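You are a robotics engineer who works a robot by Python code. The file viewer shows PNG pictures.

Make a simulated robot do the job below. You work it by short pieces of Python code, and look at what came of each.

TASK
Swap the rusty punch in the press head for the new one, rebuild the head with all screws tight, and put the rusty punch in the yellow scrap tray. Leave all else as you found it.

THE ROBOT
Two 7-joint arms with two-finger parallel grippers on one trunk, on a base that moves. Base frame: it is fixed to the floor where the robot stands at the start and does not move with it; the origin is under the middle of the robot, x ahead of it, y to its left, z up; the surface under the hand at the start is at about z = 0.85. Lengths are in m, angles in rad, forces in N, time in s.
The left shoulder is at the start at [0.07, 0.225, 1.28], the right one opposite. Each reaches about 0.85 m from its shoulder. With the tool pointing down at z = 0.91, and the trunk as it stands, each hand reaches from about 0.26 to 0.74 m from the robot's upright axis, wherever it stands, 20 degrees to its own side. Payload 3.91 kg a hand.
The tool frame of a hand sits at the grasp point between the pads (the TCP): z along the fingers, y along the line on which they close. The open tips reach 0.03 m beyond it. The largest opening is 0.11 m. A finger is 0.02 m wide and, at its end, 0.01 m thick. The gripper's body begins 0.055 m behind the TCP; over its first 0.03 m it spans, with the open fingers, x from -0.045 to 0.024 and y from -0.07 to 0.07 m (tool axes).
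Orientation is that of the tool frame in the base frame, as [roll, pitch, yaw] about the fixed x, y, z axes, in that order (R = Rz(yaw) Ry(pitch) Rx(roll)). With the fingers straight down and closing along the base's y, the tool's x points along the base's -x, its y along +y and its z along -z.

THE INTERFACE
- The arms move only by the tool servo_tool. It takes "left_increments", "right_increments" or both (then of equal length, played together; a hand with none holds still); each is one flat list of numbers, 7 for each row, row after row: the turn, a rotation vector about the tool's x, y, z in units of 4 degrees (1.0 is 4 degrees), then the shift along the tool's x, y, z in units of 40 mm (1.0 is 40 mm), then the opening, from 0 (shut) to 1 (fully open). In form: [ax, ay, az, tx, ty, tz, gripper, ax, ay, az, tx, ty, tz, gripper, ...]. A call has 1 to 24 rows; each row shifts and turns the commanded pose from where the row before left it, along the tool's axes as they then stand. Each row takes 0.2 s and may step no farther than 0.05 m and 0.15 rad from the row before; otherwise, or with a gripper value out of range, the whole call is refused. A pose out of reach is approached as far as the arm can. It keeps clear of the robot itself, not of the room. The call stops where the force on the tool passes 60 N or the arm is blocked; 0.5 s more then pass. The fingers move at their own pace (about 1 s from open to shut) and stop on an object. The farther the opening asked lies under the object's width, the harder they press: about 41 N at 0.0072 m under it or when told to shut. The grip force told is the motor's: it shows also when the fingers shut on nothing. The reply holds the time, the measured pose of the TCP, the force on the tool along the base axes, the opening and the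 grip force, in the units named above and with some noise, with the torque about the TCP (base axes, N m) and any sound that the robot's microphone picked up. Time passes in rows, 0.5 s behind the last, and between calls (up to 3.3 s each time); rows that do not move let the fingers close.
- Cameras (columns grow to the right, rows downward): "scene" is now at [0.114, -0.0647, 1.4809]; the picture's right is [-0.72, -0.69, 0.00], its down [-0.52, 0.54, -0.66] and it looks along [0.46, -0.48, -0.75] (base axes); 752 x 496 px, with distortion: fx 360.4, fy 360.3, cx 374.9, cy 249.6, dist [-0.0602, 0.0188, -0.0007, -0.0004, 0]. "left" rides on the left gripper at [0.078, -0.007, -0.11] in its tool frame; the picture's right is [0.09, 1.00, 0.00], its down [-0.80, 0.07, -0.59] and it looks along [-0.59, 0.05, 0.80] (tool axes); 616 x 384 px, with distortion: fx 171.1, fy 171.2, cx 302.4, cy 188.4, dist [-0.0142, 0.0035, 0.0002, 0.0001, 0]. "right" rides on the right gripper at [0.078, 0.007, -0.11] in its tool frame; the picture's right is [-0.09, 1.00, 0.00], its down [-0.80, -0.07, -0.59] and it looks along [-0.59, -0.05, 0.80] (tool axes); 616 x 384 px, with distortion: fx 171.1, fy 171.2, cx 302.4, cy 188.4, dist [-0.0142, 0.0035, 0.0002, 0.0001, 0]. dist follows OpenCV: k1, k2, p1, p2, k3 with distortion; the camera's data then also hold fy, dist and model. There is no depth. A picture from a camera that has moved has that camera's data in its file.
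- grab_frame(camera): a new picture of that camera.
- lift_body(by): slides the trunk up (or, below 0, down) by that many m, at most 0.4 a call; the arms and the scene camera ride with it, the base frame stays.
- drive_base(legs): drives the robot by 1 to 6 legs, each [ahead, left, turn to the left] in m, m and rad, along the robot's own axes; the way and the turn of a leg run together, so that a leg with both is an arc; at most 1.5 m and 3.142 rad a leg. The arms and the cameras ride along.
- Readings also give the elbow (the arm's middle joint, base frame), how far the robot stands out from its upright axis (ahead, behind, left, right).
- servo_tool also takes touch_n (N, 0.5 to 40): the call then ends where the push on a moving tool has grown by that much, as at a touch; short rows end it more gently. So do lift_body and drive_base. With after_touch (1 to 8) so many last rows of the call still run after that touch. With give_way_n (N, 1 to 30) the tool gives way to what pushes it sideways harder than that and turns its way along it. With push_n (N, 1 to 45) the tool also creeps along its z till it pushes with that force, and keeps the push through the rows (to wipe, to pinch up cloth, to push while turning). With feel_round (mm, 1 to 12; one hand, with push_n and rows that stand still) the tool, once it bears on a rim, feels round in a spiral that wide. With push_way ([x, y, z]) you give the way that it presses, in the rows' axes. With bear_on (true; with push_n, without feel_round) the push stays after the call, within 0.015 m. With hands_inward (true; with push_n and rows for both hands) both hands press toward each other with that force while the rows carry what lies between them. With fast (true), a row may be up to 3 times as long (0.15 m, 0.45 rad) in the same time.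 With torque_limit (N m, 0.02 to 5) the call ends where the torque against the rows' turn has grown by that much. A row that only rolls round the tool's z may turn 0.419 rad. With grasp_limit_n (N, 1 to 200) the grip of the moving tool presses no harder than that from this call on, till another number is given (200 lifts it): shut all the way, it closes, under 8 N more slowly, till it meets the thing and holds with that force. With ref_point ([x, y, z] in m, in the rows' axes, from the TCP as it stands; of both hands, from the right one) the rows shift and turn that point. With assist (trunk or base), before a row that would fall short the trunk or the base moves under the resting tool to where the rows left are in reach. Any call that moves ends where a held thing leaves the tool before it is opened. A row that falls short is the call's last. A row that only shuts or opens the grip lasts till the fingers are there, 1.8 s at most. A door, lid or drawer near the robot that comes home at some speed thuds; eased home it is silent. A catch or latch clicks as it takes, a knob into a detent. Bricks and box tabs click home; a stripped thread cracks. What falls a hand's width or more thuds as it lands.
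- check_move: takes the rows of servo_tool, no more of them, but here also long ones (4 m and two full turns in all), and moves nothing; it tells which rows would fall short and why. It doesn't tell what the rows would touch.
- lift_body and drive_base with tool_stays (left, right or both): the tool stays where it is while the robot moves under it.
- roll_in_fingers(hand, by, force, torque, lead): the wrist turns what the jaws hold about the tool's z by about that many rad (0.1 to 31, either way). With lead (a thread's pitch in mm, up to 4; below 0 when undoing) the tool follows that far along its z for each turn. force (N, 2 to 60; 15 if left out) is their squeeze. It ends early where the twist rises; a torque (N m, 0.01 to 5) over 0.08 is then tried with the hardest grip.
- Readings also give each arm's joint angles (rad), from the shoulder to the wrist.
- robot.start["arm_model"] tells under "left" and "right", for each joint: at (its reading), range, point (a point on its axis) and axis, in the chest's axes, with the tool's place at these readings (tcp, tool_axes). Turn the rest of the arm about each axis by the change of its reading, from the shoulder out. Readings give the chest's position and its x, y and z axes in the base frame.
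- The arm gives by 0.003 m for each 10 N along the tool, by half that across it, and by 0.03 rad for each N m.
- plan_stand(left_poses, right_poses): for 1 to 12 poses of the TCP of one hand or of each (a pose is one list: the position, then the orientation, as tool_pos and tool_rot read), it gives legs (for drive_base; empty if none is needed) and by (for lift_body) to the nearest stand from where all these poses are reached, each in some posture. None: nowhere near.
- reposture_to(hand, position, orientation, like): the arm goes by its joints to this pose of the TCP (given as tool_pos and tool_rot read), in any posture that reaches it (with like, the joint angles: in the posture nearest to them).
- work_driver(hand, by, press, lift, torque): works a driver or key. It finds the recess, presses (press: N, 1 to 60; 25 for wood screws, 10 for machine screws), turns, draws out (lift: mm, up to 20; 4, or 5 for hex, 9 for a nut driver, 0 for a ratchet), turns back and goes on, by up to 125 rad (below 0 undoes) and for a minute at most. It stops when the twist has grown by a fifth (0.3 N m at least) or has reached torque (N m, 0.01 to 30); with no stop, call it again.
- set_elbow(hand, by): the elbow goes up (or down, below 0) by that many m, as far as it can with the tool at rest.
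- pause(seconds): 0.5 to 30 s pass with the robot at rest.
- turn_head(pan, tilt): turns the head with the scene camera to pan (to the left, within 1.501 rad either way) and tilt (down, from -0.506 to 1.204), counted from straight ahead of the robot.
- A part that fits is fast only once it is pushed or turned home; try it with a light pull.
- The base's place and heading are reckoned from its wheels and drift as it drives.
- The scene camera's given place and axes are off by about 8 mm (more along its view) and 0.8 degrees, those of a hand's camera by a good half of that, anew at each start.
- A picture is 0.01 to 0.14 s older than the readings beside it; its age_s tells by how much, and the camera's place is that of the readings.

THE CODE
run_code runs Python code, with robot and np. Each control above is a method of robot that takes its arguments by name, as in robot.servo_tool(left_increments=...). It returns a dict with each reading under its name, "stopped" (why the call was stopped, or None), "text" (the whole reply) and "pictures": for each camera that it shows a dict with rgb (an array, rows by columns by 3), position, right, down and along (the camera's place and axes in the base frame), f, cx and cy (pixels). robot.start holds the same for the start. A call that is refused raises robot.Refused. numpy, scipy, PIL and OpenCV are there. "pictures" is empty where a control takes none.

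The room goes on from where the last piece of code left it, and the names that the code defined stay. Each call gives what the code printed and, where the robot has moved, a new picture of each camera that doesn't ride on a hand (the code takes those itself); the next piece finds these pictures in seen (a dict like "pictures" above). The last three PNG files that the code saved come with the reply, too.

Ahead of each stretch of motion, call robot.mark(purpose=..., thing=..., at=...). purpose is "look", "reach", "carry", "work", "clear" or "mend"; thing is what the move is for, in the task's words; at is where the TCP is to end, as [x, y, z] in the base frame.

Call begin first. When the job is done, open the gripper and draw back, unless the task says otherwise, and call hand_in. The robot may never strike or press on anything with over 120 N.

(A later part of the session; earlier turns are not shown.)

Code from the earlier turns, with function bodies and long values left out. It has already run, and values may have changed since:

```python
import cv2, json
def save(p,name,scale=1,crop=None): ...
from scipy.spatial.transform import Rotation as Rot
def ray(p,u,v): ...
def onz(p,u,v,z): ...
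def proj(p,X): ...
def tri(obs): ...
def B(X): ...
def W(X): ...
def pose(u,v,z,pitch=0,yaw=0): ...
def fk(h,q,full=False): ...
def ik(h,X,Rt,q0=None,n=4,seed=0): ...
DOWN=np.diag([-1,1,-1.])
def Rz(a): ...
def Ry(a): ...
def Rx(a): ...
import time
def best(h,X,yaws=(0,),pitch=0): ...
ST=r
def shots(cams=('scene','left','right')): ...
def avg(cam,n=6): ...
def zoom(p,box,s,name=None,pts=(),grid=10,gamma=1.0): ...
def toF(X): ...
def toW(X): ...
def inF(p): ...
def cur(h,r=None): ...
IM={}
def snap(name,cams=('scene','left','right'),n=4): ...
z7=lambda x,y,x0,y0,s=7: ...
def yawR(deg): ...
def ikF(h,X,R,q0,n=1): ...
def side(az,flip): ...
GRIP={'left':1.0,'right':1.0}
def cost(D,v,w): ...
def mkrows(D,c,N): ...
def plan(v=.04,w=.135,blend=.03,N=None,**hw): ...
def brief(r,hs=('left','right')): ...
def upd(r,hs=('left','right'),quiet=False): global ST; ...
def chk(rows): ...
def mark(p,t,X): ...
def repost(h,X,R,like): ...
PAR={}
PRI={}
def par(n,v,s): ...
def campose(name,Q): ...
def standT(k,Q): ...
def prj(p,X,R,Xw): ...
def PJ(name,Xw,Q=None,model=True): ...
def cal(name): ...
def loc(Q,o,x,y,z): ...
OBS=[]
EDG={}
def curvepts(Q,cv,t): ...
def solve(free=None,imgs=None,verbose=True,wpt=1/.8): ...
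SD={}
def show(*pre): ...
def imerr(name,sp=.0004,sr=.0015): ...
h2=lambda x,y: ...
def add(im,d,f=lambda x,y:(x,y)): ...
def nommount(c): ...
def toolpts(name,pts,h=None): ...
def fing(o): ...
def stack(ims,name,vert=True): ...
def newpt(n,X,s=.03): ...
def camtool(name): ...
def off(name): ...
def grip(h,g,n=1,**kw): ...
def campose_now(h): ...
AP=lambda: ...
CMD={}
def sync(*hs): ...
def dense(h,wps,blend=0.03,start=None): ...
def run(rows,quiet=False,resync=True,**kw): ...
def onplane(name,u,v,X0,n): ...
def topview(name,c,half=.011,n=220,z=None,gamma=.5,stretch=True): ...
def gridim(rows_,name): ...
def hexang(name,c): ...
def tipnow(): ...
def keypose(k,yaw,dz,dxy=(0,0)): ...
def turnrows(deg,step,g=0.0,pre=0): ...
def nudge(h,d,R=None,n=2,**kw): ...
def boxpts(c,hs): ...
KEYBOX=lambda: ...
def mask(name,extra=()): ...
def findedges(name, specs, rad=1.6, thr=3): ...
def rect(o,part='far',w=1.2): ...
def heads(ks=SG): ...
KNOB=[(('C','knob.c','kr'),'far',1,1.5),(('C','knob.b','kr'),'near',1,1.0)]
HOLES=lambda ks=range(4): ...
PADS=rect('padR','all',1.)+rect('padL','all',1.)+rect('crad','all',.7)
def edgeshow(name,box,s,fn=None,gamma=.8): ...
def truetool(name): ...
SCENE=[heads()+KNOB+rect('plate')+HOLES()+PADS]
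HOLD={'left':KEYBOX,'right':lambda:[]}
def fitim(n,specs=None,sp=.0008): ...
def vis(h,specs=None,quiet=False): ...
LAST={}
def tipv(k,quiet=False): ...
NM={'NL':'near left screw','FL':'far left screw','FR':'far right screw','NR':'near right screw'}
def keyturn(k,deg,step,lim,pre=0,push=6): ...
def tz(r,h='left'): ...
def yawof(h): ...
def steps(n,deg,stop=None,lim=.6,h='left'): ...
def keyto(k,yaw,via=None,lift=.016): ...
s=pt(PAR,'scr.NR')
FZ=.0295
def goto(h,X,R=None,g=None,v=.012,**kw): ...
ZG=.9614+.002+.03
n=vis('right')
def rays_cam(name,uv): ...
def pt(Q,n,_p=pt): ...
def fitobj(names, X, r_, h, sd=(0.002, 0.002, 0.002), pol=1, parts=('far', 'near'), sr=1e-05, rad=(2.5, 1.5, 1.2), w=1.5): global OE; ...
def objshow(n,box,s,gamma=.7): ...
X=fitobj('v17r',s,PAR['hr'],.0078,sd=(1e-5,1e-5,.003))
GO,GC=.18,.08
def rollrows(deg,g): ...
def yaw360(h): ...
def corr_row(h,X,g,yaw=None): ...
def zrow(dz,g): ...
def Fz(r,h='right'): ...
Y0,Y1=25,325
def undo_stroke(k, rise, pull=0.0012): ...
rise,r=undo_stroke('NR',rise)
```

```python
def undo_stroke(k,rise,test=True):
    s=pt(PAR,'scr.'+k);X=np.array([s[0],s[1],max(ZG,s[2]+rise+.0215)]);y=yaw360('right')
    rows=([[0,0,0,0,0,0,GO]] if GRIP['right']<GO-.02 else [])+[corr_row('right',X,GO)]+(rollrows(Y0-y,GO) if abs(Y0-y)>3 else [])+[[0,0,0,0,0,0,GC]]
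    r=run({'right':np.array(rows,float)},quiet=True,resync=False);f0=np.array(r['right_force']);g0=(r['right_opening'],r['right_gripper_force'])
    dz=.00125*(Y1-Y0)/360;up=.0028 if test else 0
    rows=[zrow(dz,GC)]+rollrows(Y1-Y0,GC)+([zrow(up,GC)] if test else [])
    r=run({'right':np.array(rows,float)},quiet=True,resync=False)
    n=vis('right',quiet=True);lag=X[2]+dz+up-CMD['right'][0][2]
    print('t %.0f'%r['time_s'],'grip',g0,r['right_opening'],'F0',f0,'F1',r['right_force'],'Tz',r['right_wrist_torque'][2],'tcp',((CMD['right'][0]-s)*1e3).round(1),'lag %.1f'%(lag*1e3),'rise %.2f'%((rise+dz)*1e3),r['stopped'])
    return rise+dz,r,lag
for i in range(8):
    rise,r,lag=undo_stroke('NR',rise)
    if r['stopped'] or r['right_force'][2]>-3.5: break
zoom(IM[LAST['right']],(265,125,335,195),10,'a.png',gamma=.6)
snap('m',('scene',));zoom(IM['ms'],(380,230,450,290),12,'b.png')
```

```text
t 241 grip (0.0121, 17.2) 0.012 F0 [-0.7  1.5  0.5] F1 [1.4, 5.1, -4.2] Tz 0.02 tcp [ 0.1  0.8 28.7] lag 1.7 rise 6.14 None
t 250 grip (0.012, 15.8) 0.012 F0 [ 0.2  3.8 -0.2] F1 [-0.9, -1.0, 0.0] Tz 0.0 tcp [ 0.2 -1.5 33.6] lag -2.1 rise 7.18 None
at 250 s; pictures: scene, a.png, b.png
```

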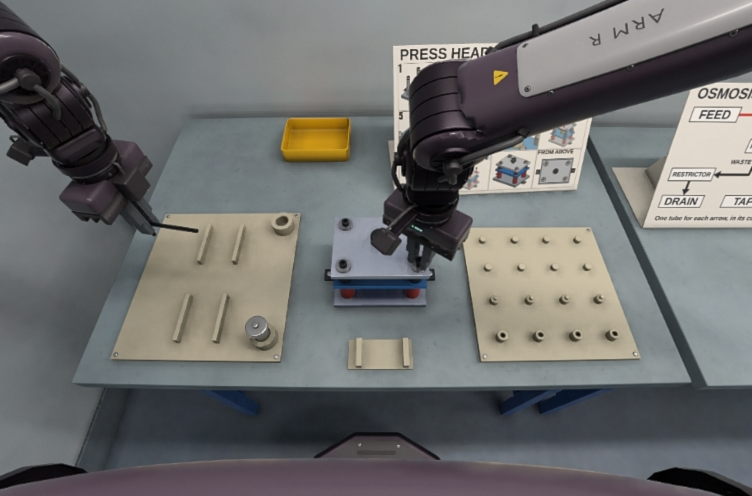

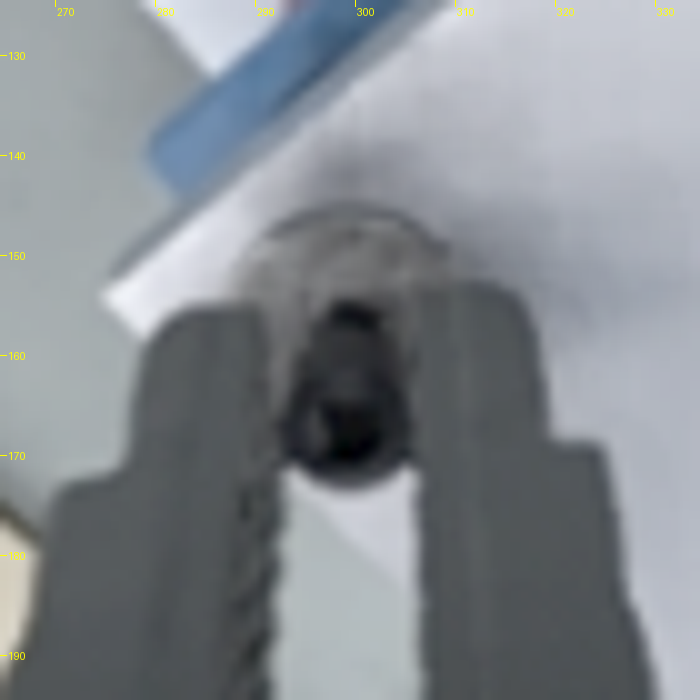

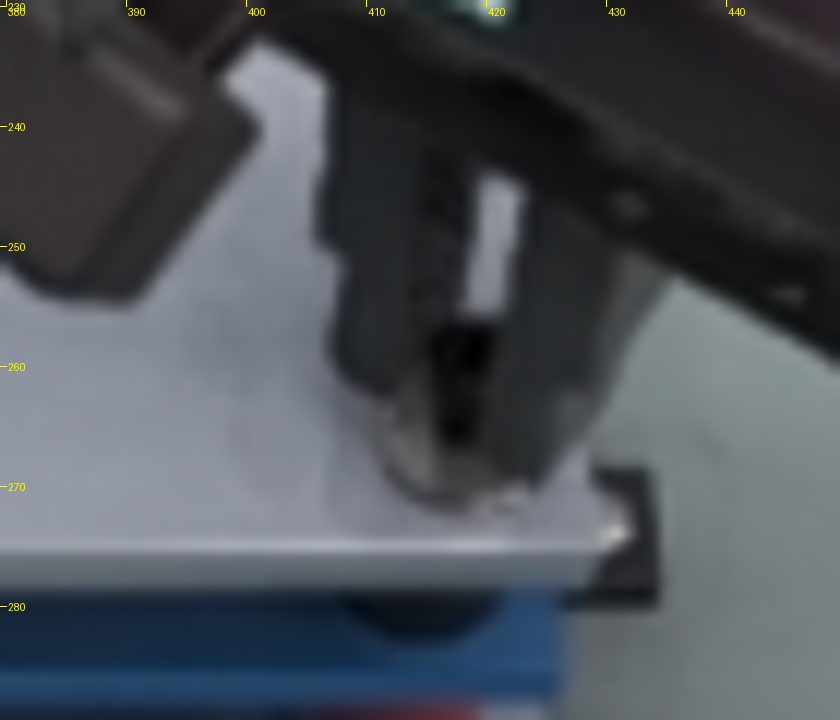

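```python
X0,R0=CMD['right'];X1=np.array([s[0],s[1]+.0003,X0[2]])
hole=lambda i:pt(PAR,'hole.%d'%i)
SCRBOX=lambda:[((0,0,.032),(.007,.007,.012))]
HOLD['right']=SCRBOX
XP=hole(0)+[0,0,.0215+.0078+.012+.012]
mark('carry','near right screw to its holder',XP)
rows=plan(right=[(X1,R0,GC),(X1+[0,0,.03],R0,GC),([.39,-.16,1.02],yawR(250),GC),(XP+[0,0,.02],yawR(182),GC),(XP,yawR(180),GC)],v=.03,blend=.0)
a=plan(right=[(X1,R0,GC)],N=2)['right'];CMD['right']=(X1,R0)
b=plan(right=[(X1+[0,0,.03],R0,GC),([.39,-.16,1.02],yawR(250),GC),(XP+[0,0,.03],yawR(182),GC),(XP,yawR(180),GC)],v=.03,blend=.015)['right']
rows={'right':np.vstack([a,b])};r=chk(rows)
if 'short' not in r['text']:
    run(rows,resync=False);n=vis('right');print((CMD['right'][0]-hole(0))*1e3)
    zoom(IM[n],(275,130,325,185),16,'a.png',gamma=.7,pts=PJ('Tr',[(0,0,z) for z in(.0215,.0293,.0413)]))
    edgeshow(n,(100,0,560,220),3,'b.png')
    snap('m',('scene',));stack([zoom(IM['ms'],(395,245,435,285),14),zoom(IM['ms'],(480,305,530,350),14)],'c.png',False)
```

```text
rows 25 every row is in reach
t=256.1 stopped=None
 right [ 0.3442 -0.217   0.927 ] yaw/pit/rol [-179.96   -0.11    0.09] F [ 0.3  0.3 -0.2] T [ 0.05 -0.05  0.  ] open 0.0120 grip 15.6 q [ 1.76  0.98 -2.17  2.22 -1.15 -0.17 -0.4 ]
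  right joints allow a turn about the tool's z of: [3.316, -2.618]
  vis v22r [ 0.3436 -0.2175  0.9249] [-179.91   -0.02    0.03] corr [ 1.  -1.3 -0.6] sd [0.24 0.21 0.17]
[-2.2418 -2.3368 52.7452]
at 256 s; pictures: scene, a.png, b.png, c.png
```

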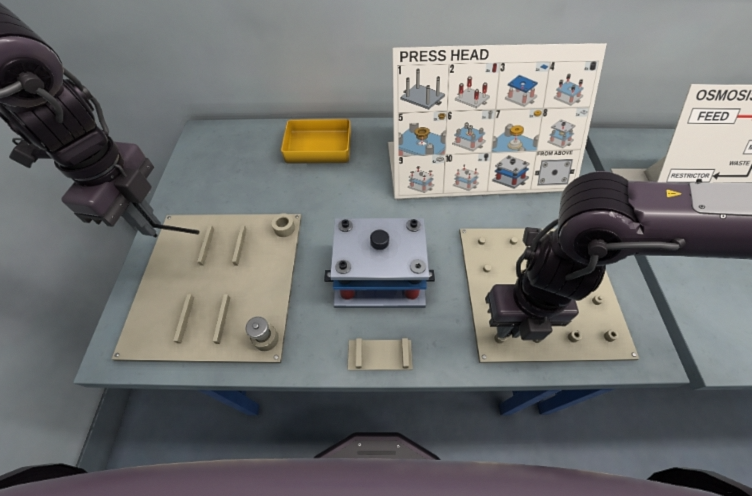

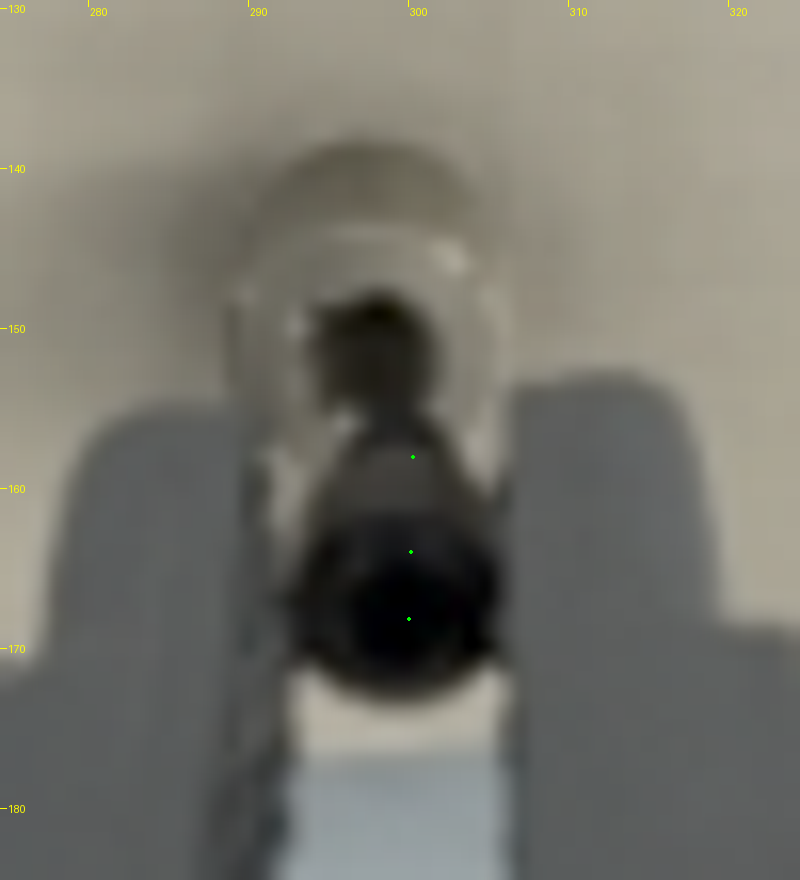

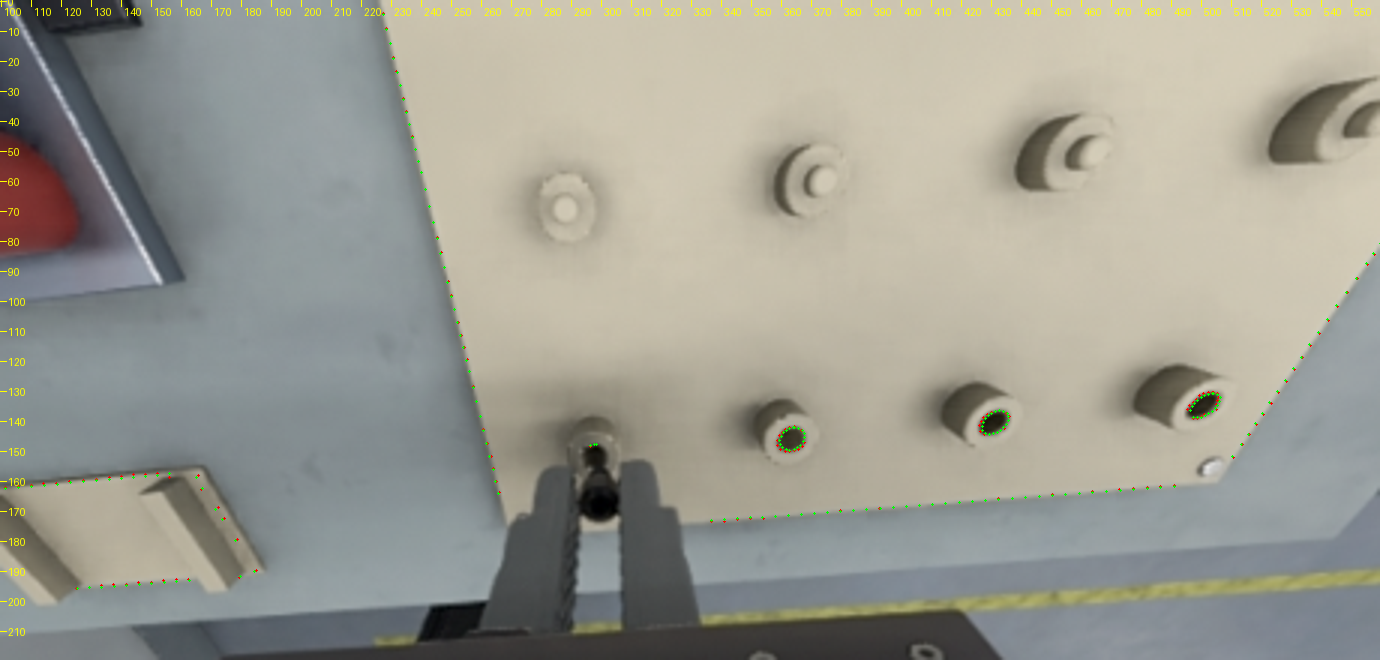

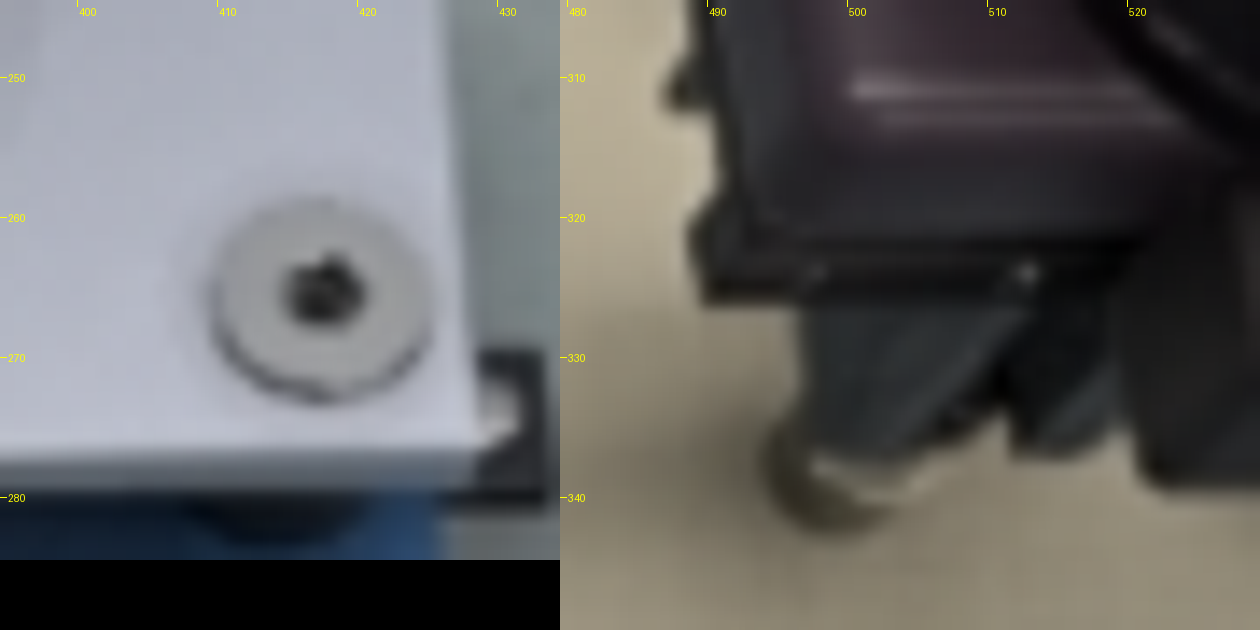

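```python
def imerr(name,sp=.0006,sr=.0012):
    p=IM[name];m=np.zeros(6)
    if p['cam'] in('left','right'):
        Xc,Rc=camtool(name);Xr,Rr=p['tool'][p['cam']];rv=Rot.from_matrix(Rr@Rc.T).as_rotvec()/2
        m[3:]=rv;m[:3]=(Xr-Xc)/2+np.cross(rv,p['position']-Xc)
    for i in range(6): par(name+'_e%d'%i,m[i],sp if i<3 else sr)
def reprior(n,sp=.0006):
    keep=[PAR[n+'_e%d'%k] for k in range(6)];imerr(n,sp)
    for k in range(6): PAR[n+'_e%d'%k]=keep[k]
for n in EDG: reprior(n)
par('hs.ax',0,.003);par('hs.ay',0,.00002);par('hs.az',.0215,.001);par('hs.bx',0,.003);par('hs.by',0,.00002);par('hs.bz',.036,.001)
OBS.append(('Tr','hs.a',299.3,167.3,6));OBS.append(('Tr','hs.b',299.35,159.5,4))
par('hk.ax',.0052,.003);par('hk.ay',0,.00002);par('hk.az',.045,.001);OBS.append(('Tl','hk.a',303.8,153.3,6))
GLOB=lambda k:not(k in('ox','oy','oz','or','oh'))
t0=time.time();solve(free=GLOB,wpt=.6,verbose=False);print(time.time()-t0)
show('l_m','r_m','fz','padR','plate','sx','sy','scr','wash','hole','hs')
print(np.array([[PAR[n+'_e%d'%k]-PRI[n+'_e%d'%k][0] for k in range(6)] for n in EDG]).std(0)*1e3)
n=LAST['right'];CMD['right']=truetool(n);print((CMD['right'][0]-hole(0))*1e3)
X=fitobj(n,hole(0),PAR['holer'],0,sd=(.002,.002,1e-5),parts=('near',None));print(X-hole(0))
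stack([zoom(IM[n],(280,135,320,180),18,gamma=.7,pts=np.vstack([PJ('Tr',[(0,0,z) for z in(.0215,.0293,.0413)]),PJ(n,[hole(0)+PAR['holer']*np.array([np.cos(a),np.sin(a),0]) for a in np.arange(12)*np.pi/6])]))],'a.png')
```

```text
7.65949559211731
l_m0=-0.0014(0.1) l_m1=-0.0009(0.2) l_m2=0.0083(0.3) l_m3=-0.0028(0.4) l_m4=0.0030(0.5) l_m5=-0.0006(0.7)
r_m0=0.0028(0.1) r_m1=0.0031(0.3) r_m2=0.0013(0.3) r_m3=0.0023(0.6) r_m4=-0.0011(0.6) r_m5=-0.0006(0.7)
fz=0.0294(0.7)
padRx=0.4461(0.3) padRy=-0.3140(0.3) padRz=0.8573(0.4) padRa=0.0039(0.9) padRhx=0.1398(0.1) padRhy=0.1401(0.2)
platex=0.4750(0.1) platey=-0.0037(0.1) platez=0.9576(0.3) platea=0.0035(0.8) platehx=0.0596(0.1) platehy=0.0798(0.1)
sx=0.0420(0.0)
sy=0.0600(0.1)
scrz=0.9693(0.3)
washz=0.9619(0.3)
holex=-0.1003(0.1) holed=0.0663(0.1) holez=0.8726(0.4) holer=0.0041(0.0)
hs.ax=0.0007(0.6) hs.ay=-0.0000(0.0) hs.az=0.0213(0.9) hs.bx=0.0010(0.6) hs.by=-0.0000(0.0) hs.bz=0.0359(1.0)
[0.3852 0.3504 0.4373 0.5284 0.6111 0.8873]
[-1.4588 -1.6124 53.2726]
[0. 0. 0.]
at 256 s; pictures: a.png
```

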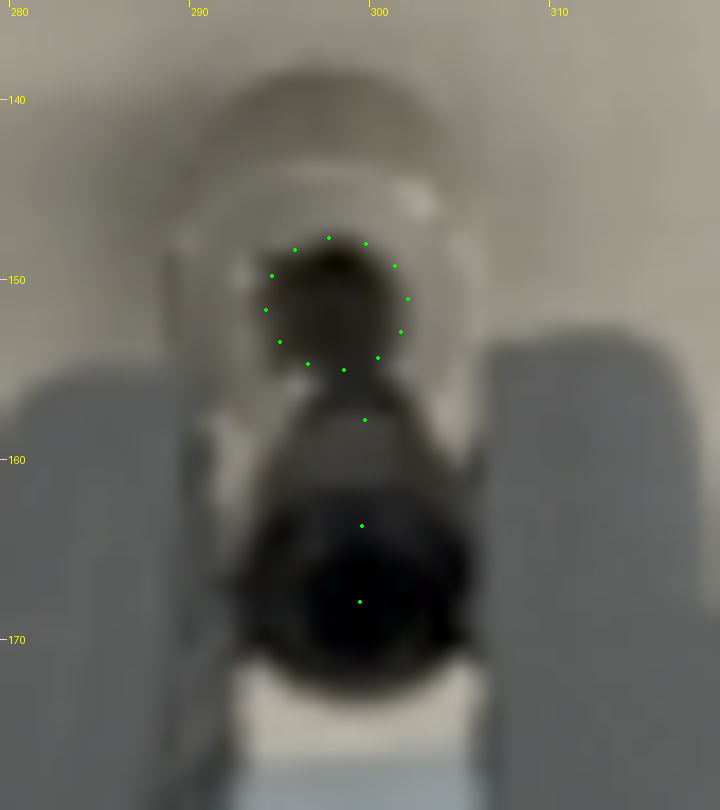

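```python
def setdown(h,X,zend,R=None,touch=3,v=.006):
    # correct sideways first, then down to a touch
    X0,R0=CMD[h];R=R0 if R is None else R
    r=run(plan(v=v,blend=.002,**{h:[([X[0],X[1],X0[2]-.003],R,GRIP[h]),([X[0],X[1],zend],R,GRIP[h])]}),touch_n=touch,resync=False,quiet=True)
    print('  setdown',r['stopped'],r[h+'_force']);return r
H0=hole(0)+[-.0004,.0003,0]
setdown('right',H0,.9005,yawR(180))
n=vis('right');print((CMD['right'][0]-hole(0))*1e3)
zoom(IM[n],(275,135,325,190),14,'a.png',gamma=.7)
```

```text
setdown stopped in row 7 (right hand): the force on the tool changed by as much as was asked; the commanded pose now lies on the row's line, as far along as the tool got [0.6, -0.2, 0.1]
  vis v23r [ 0.3459 -0.2141  0.9062] [-179.8    -0.07    0.02] corr [ 0.4 -1.   0.7] sd [0.23 0.2  0.18]
[ 0.4812  0.9071 33.579 ]
at 258 s; pictures: scene, a.png
```

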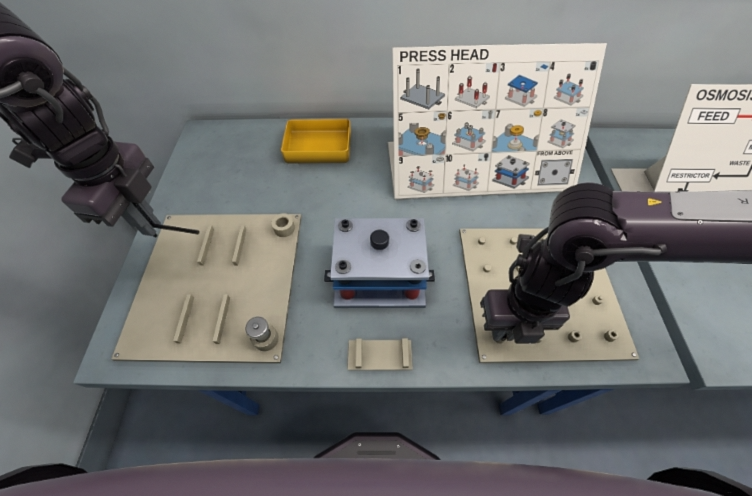

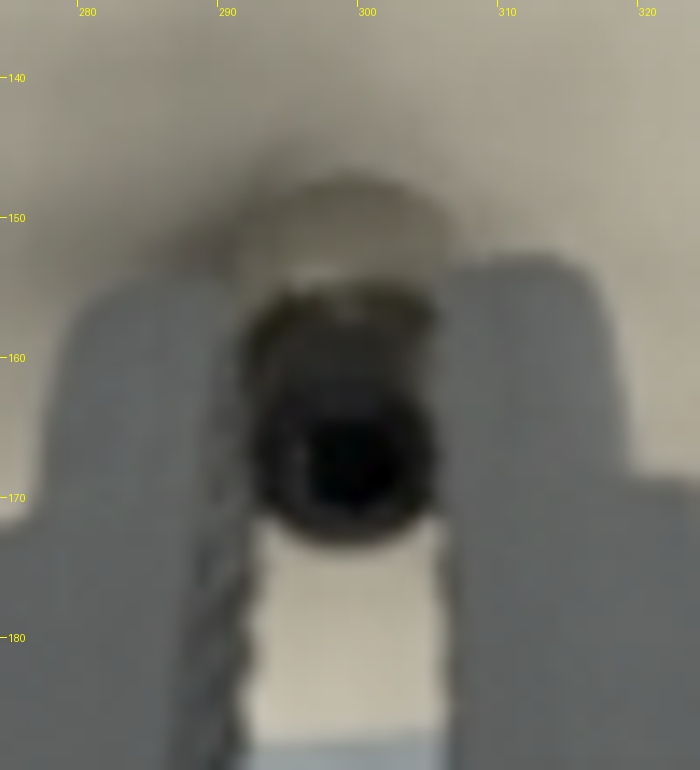

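```python
def yrange():
    q7=ST['right_joint angles'][6];y=yaw360('right')
    ys=[yy for yy in(y-360,y,y+360) if abs(yy-(172-np.degrees(q7)))<120][0]
    return ys,ys-np.degrees(2.85-q7),ys+np.degrees(2.85+q7)
def release_to(X,yaw,thing,up=.03,via=None,g=GO,gend=None,purpose='reach',above=.025):
    X0,R0=CMD['right'];mark('clear',thing[0],X0+[0,0,up])
    grip('right',g,quiet=True,resync=False);HOLD['right']=lambda:[]
    y0=yrange()[0];X=np.array(X);gend=gend or g
    pts=[X0+[0,0,up]]+[np.array(v) for v in (via or [])]+[X+[0,0,above],X]
    L=np.r_[0,np.cumsum([np.linalg.norm(b-a) for a,b in zip(pts[:-2],pts[1:-1])])];fr=list(L/L[-1])+[1]
    wp=[(p,yawR(y0+(yaw-y0)*f),g+(gend-g)*f) for p,f in zip(pts,fr)]
    rows=plan(right=wp,v=.035,blend=.015);r=robot.check_move(right_increments=[float(x) for x in rows['right'][:24].ravel()])
    if 'short' in r['text']: print(r['text']);return False
    mark(purpose,thing[1],X);r=run(rows,quiet=True,resync=False)
    if r['stopped']: print(r['stopped'])
    return True
s=pt(PAR,'scr.FR');ZG=.9619+.0015+.03
release_to(s+[0,0,FZ+.01],20,('near right screw','far right screw'),up=.04,via=[[.41,-.16,1.02]])
n=vis('right');print((CMD['right'][0]-s)*1e3,yrange())
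edgeshow(n,(150,20,450,220),4,'a.png')
snap('m',('scene',));zoom(IM['ms'],(480,305,530,350),14,'b.png')
```

```text
vis v24r [ 0.517  -0.0636  1.0085] [19.7  -0.06 -0.11] corr [ 0.6 -0.1  0.4] sd [0.17 0.11 0.11]
[-0.1281 -0.0465 39.2121] (np.float64(19.700671122761886), np.float64(-4.478147831758864), np.float64(322.10779539281043))
at 265 s; pictures: scene, a.png, b.png
```

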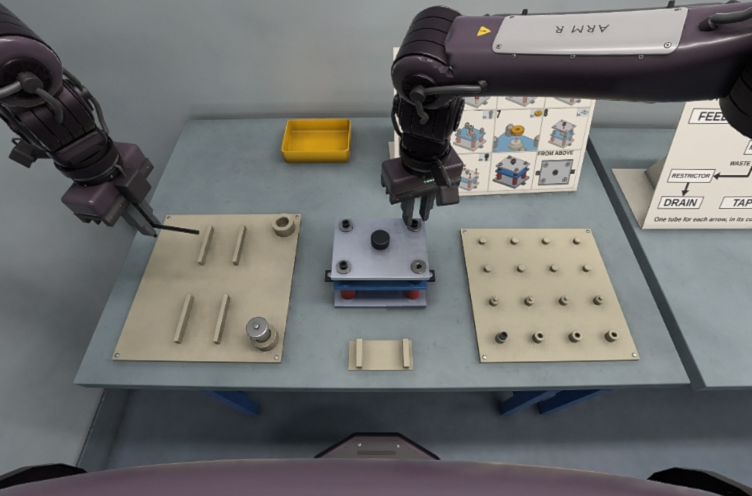

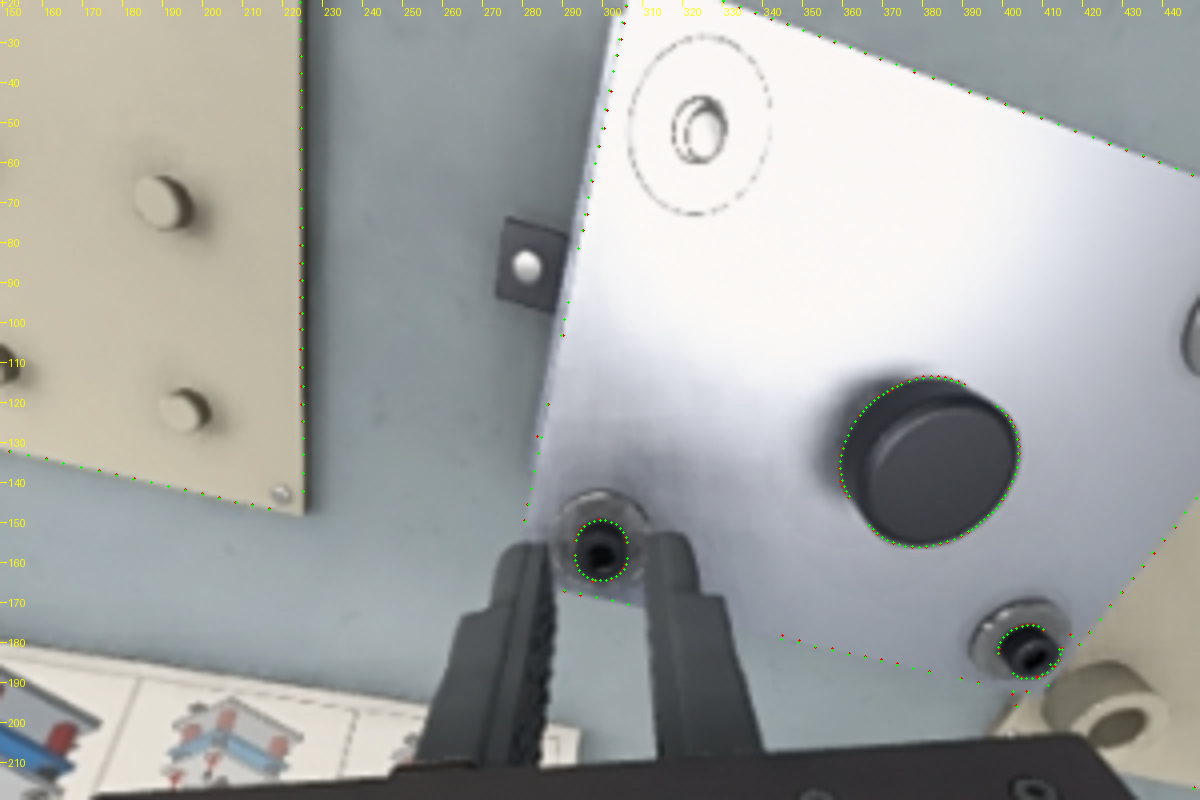

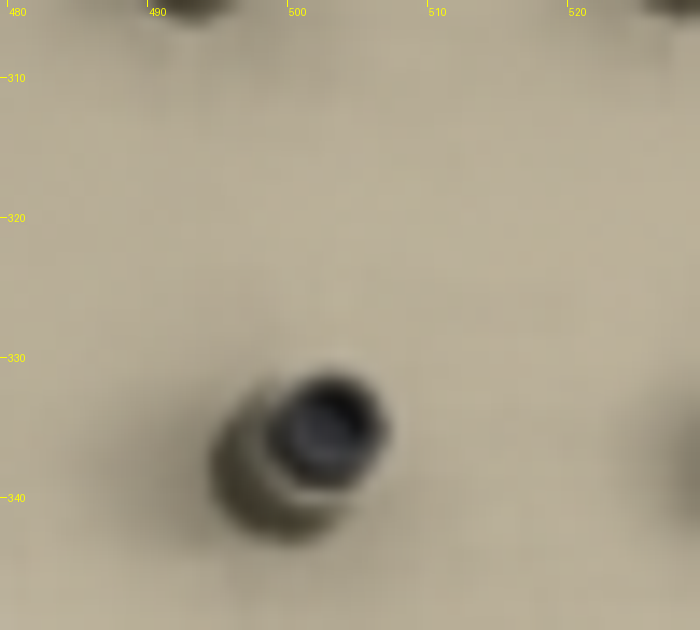

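```python
PRESENT=['NL','FL','FR'];FREEH=[1,2,3]
def setscene(): SCENE[0]=heads(PRESENT)+KNOB+rect('plate')+HOLES(FREEH)+PADS
def spinout(k,rise=.00035,first_test=.0058):
    if k in PRESENT: PRESENT.remove(k)
    setscene();s=pt(PAR,'scr.'+k);_,ya,yb=yrange();up=.003
    X=np.array([s[0],s[1],max(ZG,s[2]+rise+.0215)])
    mark('reach',NM[k],X);goto('right',X,yawR(ya),GO,v=.008)
    mark('work',NM[k]+' (spin out)',X+[0,0,.007])
    for i in range(9):
        n=vis('right',quiet=True);X=np.array([s[0],s[1],max(ZG,s[2]+rise+.0215)]);d=X-CMD['right'][0]
        top=fitobj(n,s+[0,0,rise],PAR['hr'],.0078,sd=(1e-5,1e-5,.003))
        y,ya,yb=yrange();deg=yb-y;dz=.00125*deg/360;test=rise+dz>first_test
        rows=([corr_row('right',CMD['right'][0]+.8*d,GO)] if np.abs(d).max()>.0006 else [])+[[0,0,0,0,0,0,GC],zrow(dz,GC)]+rollrows(deg,GC)+([zrow(up,GC),zrow(0,GC),zrow(0,GC)] if test else [])
        r=run({'right':np.array(rows,float)},quiet=True,resync=False)
        print('t %.0f'%r['time_s'],'err',(-d*1e3).round(1),'rise %.2f fit %.2f'%(rise*1e3,(top-s)[2]*1e3),'open',r['right_opening'],r['right_gripper_force'],'F',r['right_force'],r.get('right_mean force'),'Tz',r['right_wrist_torque'][2],'test' if test else '',r['stopped'])
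        rise+=dz
        if r['stopped']: return False
        if test:
            HOLD['right']=SCRBOX;n=vis('right',quiet=True);HOLD['right']=lambda:[];print('   tcp',((CMD['right'][0]-s)*1e3).round(1),'free would be',round((X[2]+dz+up-s[2])*1e3,1))
            if r['right_mean force'][2]>-2.5: return True
        rows=[[0,0,0,0,0,0,GO]]+([zrow(-up,GO)] if test else [])+rollrows(-deg,GO)
        r=run({'right':np.array(rows,float)},quiet=True,resync=False)
        if r['stopped']: print(r['stopped']);return False
    return False
ok=spinout('FR');print(ok)
zoom(IM[LAST['right']],(265,125,335,195),10,'a.png',gamma=.6)
```

```text
t 270 err [-0.1 -0.4  0.6] rise 0.35 fit 0.22 open 0.0119 15.8 F [-0.8, 0.5, 2.7] None Tz 0.0  None
t 278 err [ 0.5 -0.4  1.7] rise 1.48 fit 1.40 open 0.012 19.5 F [1.0, -1.1, 2.2] None Tz -0.05  None
t 286 err [-0.  -0.3  0.9] rise 2.60 fit 2.39 open 0.0123 17.5 F [-0.9, 0.4, 1.8] None Tz 0.05  None
t 294 err [-0.2 -0.1  0.6] rise 3.73 fit 3.32 open 0.0117 17.4 F [-1.0, -0.2, 1.1] None Tz -0.01  None
t 302 err [ 0.6 -0.6  0.2] rise 4.86 fit 4.72 open 0.0122 20.7 F [-0.9, -0.5, -5.9] [-0.96, 0.35, -5.32] Tz 0.04 test None
   tcp [ 0.2  0.3 28. ] free would be 30.5
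t 311 err [-0.   0.3  0.4] rise 5.99 fit 5.83 open 0.0121 16.4 F [-1.4, -0.5, -0.7] [-0.49, -0.45, -0.04] Tz 0.0 test None
   tcp [ 0.4  0.5 31.3] free would be 31.6
True
at 311 s; pictures: scene, a.png
```

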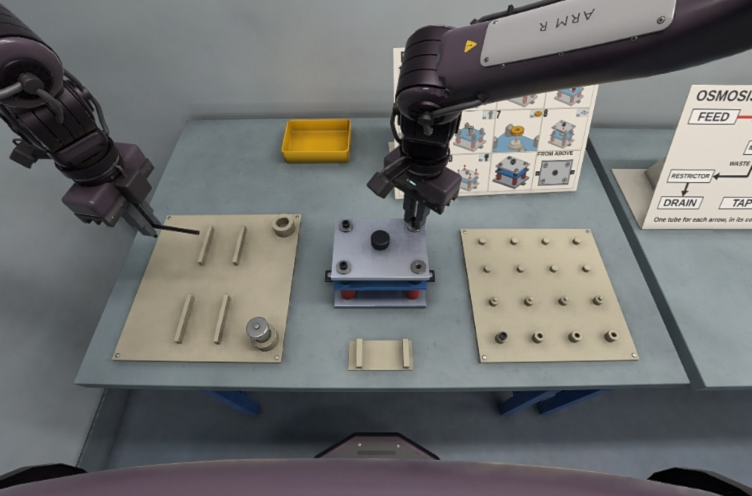

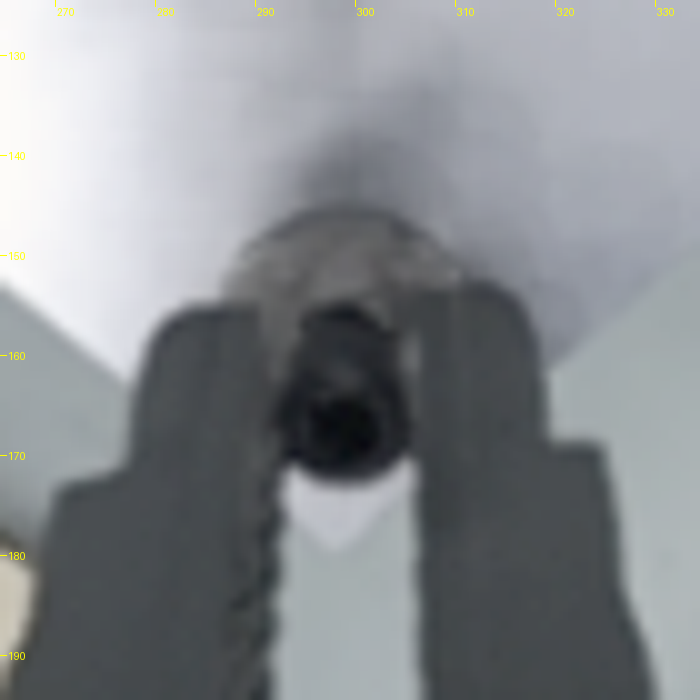

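```python
def carry(h,pts,yaw,g,v=.035,blend=.015):
    X0,R0=CMD[h];y0=yrange()[0] if h=='right' else None;pts=[np.array(p,float) for p in pts]
    L=np.r_[0,np.cumsum([np.linalg.norm(b-a) for a,b in zip(pts[:-2],pts[1:-1])])];fr=list(L/max(L[-1],1e-9))+[1]
    rows=plan(v=v,blend=blend,**{h:[(p,yawR(y0+(yaw-y0)*f),g) for p,f in zip(pts,fr)]})
    r=robot.check_move(**{h+'_increments':[float(x) for x in rows[h][:24].ravel()]})
    if 'short' in r['text']: print(r['text']);return False
    r=run(rows,quiet=True,resync=False)
    if r['stopped']: print(r['stopped']);return False
    return True
def to_holder(k,i,via):
    X0,R0=CMD['right'];HOLD['right']=SCRBOX;XP=hole(i)+[0,0,.052]
    mark('carry',NM[k]+' to its holder',hole(i)+[0,0,.032])
    if not carry('right',[X0+[0,0,.032]]+via+[XP+[0,0,.03],XP],180,GC): return False
    n=vis('right');print((CMD['right'][0]-hole(i))*1e3)
    a=zoom(IM[n],(280,135,320,180),14,gamma=.7,pts=np.vstack([PJ('Tr',[(0,0,z) for z in(.0225,.0303,.0413)]),PJ(n,[hole(i)+PAR['holer']*np.array([np.cos(a),np.sin(a),0]) for a in np.arange(12)*np.pi/6])]))
    setdown('right',hole(i)+[-.0004,.0002,0],hole(i)[2]+.029,yawR(180),touch=4)
    FREEH.remove(i);setscene()
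    n=vis('right');d=CMD['right'][0]-hole(i);print(d*1e3)
    stack([a,zoom(IM[n],(280,135,320,180),14,gamma=.7)],'a.png',False)
    return d[2]<.0365
ok=to_holder('FR',1,[[.43,-.17,1.02]]);print(ok)
```

```text
vis v33r [ 0.3453 -0.2843  0.9253] [-179.84    0.13    0.21] corr [ 0.6 -1.8  0.7] sd [0.25 0.25 0.13]
[-0.4122 -3.0086 52.6495]
  setdown stopped in row 7 (right hand): the force on the tool changed by as much as was asked; the commanded pose now lies on the row's line, as far along as the tool got [0.3, -1.1, -0.3]
  vis v34r [ 0.3456 -0.28    0.9046] [179.9    0.06  -0.03] corr [ 0.6 -0.9 -0.1] sd [0.23 0.22 0.11]
[-0.0545  1.26   31.927 ]
True
at 318 s; pictures: scene, a.png
```

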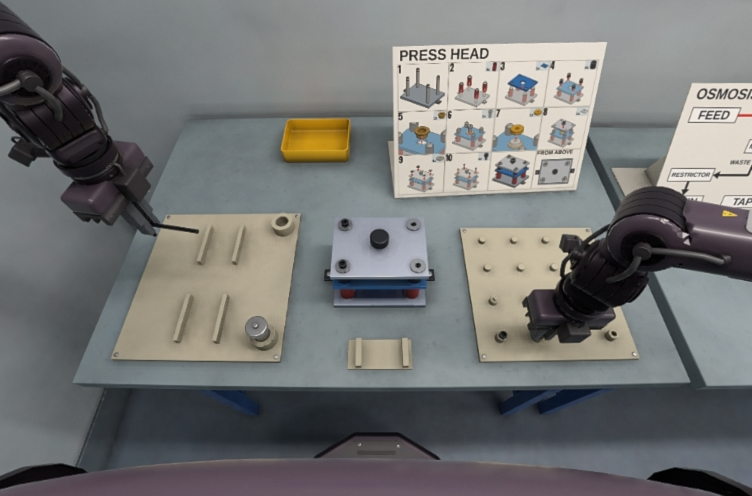

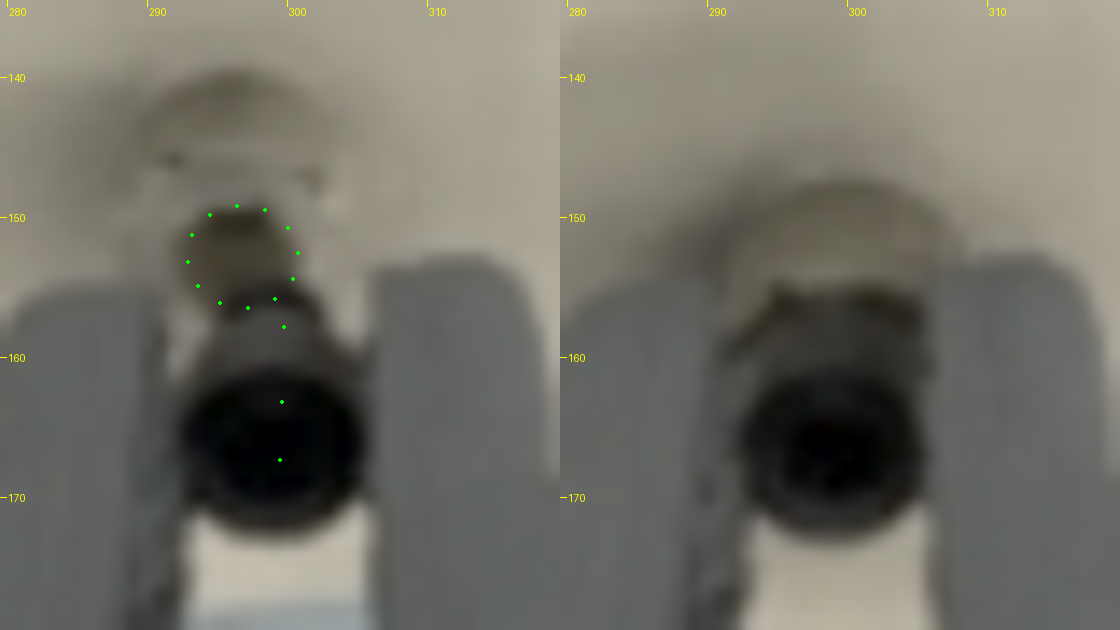

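```python
for i,o in enumerate(OBS):
    if o[1]=='hs.a': OBS[i]=('Tr','hs.a',299.05,167.3,6)
    if o[1]=='hs.b': OBS[i]=('Tr','hs.b',299.15,159.5,4)
_plan=plan
def plan(still=0,**k):
    rows=_plan(**k)
    if still: rows={h:np.vstack([x,np.tile(np.r_[np.zeros(6),x[-1,6]],(still,1))]) for h,x in rows.items()}
    return rows
def carry(h,pts,yaw,g,v=.035,blend=.015,still=2):
    X0,R0=CMD[h];y0=yrange()[0];pts=[np.array(p,float) for p in pts]
    L=np.r_[0,np.cumsum([np.linalg.norm(b-a) for a,b in zip(pts[:-2],pts[1:-1])])];fr=list(L/max(L[-1],1e-9))+[1]
    rows=plan(v=v,blend=blend,still=still,**{h:[(p,yawR(y0+(yaw-y0)*f),g) for p,f in zip(pts,fr)]})
    r=robot.check_move(**{h+'_increments':[float(x) for x in rows[h][:24].ravel()]})
    if 'short' in r['text']: print(r['text']);return False
    r=run(rows,quiet=True,resync=False)
    if r['stopped']: print(r['stopped']);return False
    return True
def release_to(X,yaw,thing,up=.03,via=None,g=GO,above=.025):
    X0,R0=CMD['right'];mark('clear',thing[0],X0+[0,0,up])
    grip('right',g,quiet=True,resync=False);HOLD['right']=lambda:[]
    X=np.array(X);mark('reach',thing[1],X)
    return carry('right',[X0+[0,0,up]]+(via or [])+[X+[0,0,above],X],yaw,g)
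s=pt(PAR,'scr.FL')
if release_to(s+[0,0,FZ+.01],18,('far right screw','far left screw'),up=.04,via=[[.42,-.16,1.04],[.48,-.02,1.045]]):
    n=vis('right');print((CMD['right'][0]-s)*1e3,yrange())
    if np.linalg.norm((CMD['right'][0]-s)[:2])<.004:
        ok=spinout('FL',rise=.0004,first_test=.0063);print(ok)
zoom(IM[LAST['right']],(265,125,335,195),10,'a.png',gamma=.6)
```

```text
vis v35r [0.5166 0.0583 1.0083] [17.89  0.14 -0.01] corr [-0.4  0.6 -0.4] sd [0.15 0.1  0.1 ]
[-0.1359  1.8668 39.0249] (np.float64(17.892730377972864), np.float64(0.4748134059958211), np.float64(327.06075663056504))
t 332 err [ 0.6 -0.  -0.1] rise 0.40 fit 0.21 open 0.0118 14.7 F [2.4, 2.4, -0.8] None Tz 0.0  None
t 339 err [-0.2 -0.5  1.2] rise 1.53 fit 1.23 open 0.0123 20.8 F [-0.5, 2.5, 1.0] None Tz 0.0  None
t 348 err [0.4 0.  1.1] rise 2.65 fit 2.49 open 0.0117 16.0 F [1.6, -0.5, -0.7] None Tz -0.04  None
t 355 err [ 0.2 -0.8  0.2] rise 3.78 fit 3.70 open 0.0122 17.5 F [0.9, -1.4, -0.8] None Tz 0.0  None
t 363 err [-0.5  0.7 -0.2] rise 4.90 fit 4.43 open 0.0121 20.0 F [-1.0, 1.3, 0.4] None Tz 0.0  None
t 371 err [-0.1 -0.4  0.8] rise 6.03 fit 5.99 open 0.0117 16.2 F [0.2, -0.3, -0.4] [0.35, 0.28, 0.0] Tz -0.01 test None
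   tcp [ 0.6  0.8 31.4] free would be 31.7
True
at 371 s; pictures: scene, a.png
```

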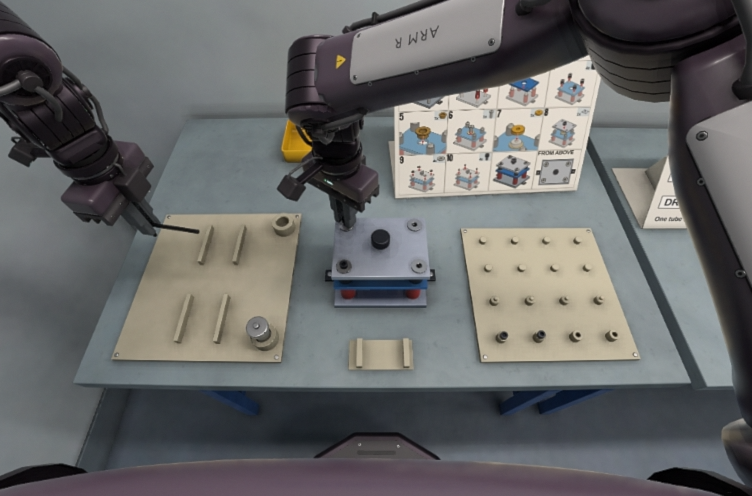

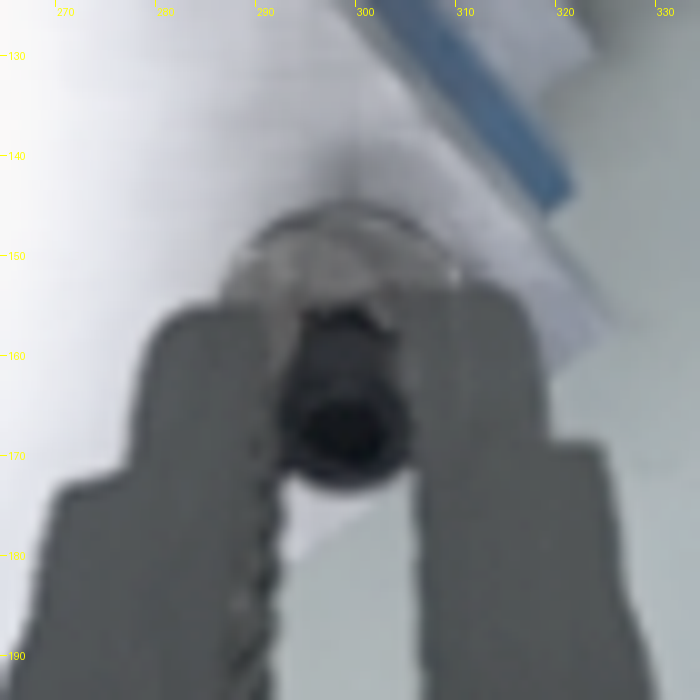

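```python
ok=to_holder('FL',2,[[.49,0.0,1.047],[.42,-.17,1.03]]);print(ok)
if ok:
    s=pt(PAR,'scr.NL')
    if release_to(s+[0,0,FZ+.01],25,('far left screw','near left screw'),up=.04,via=[[.39,-.17,1.03],[.42,-.02,1.04]]):
        n=vis('right');print((CMD['right'][0]-s)*1e3,yrange())
        top=fitobj(n,s+[0,0,.0005],PAR['hr'],.0078,sd=(1e-5,1e-5,.003));print('rise',(top-s)*1e3)
        edgeshow(n,(150,20,450,220),4,'b.png')
```

```text
vis v43r [ 0.3462 -0.3484  0.924 ] [-179.64    0.08    0.15] corr [ 0.7 -0.3  0.2] sd [0.28 0.27 0.16]
[ 0.2358 -0.8354 51.3558]
  setdown stopped in row 7 (right hand): the force on the tool changed by as much as was asked; the commanded pose now lies on the row's line, as far along as the tool got [0.7, 0.0, 0.6]
  vis v44r [ 0.3458 -0.3481  0.9043] [179.86  -0.13  -0.32] corr [ 0.8 -0.3 -0.4] sd [0.26 0.27 0.15]
[-0.1308 -0.561  31.638 ]
True
  vis v45r [0.4339 0.0576 1.009 ] [24.69 -0.14 -0.27] corr [0.8 0.2 0.4] sd [0.22 0.16 0.13]
[ 1.1826  1.4903 39.6455] (np.float64(24.686740189788154), np.float64(16.378852160391215), np.float64(342.96479538496044))
rise [ 0.0001 -0.0002  0.1816]
at 387 s; pictures: scene, a.png, b.png
```

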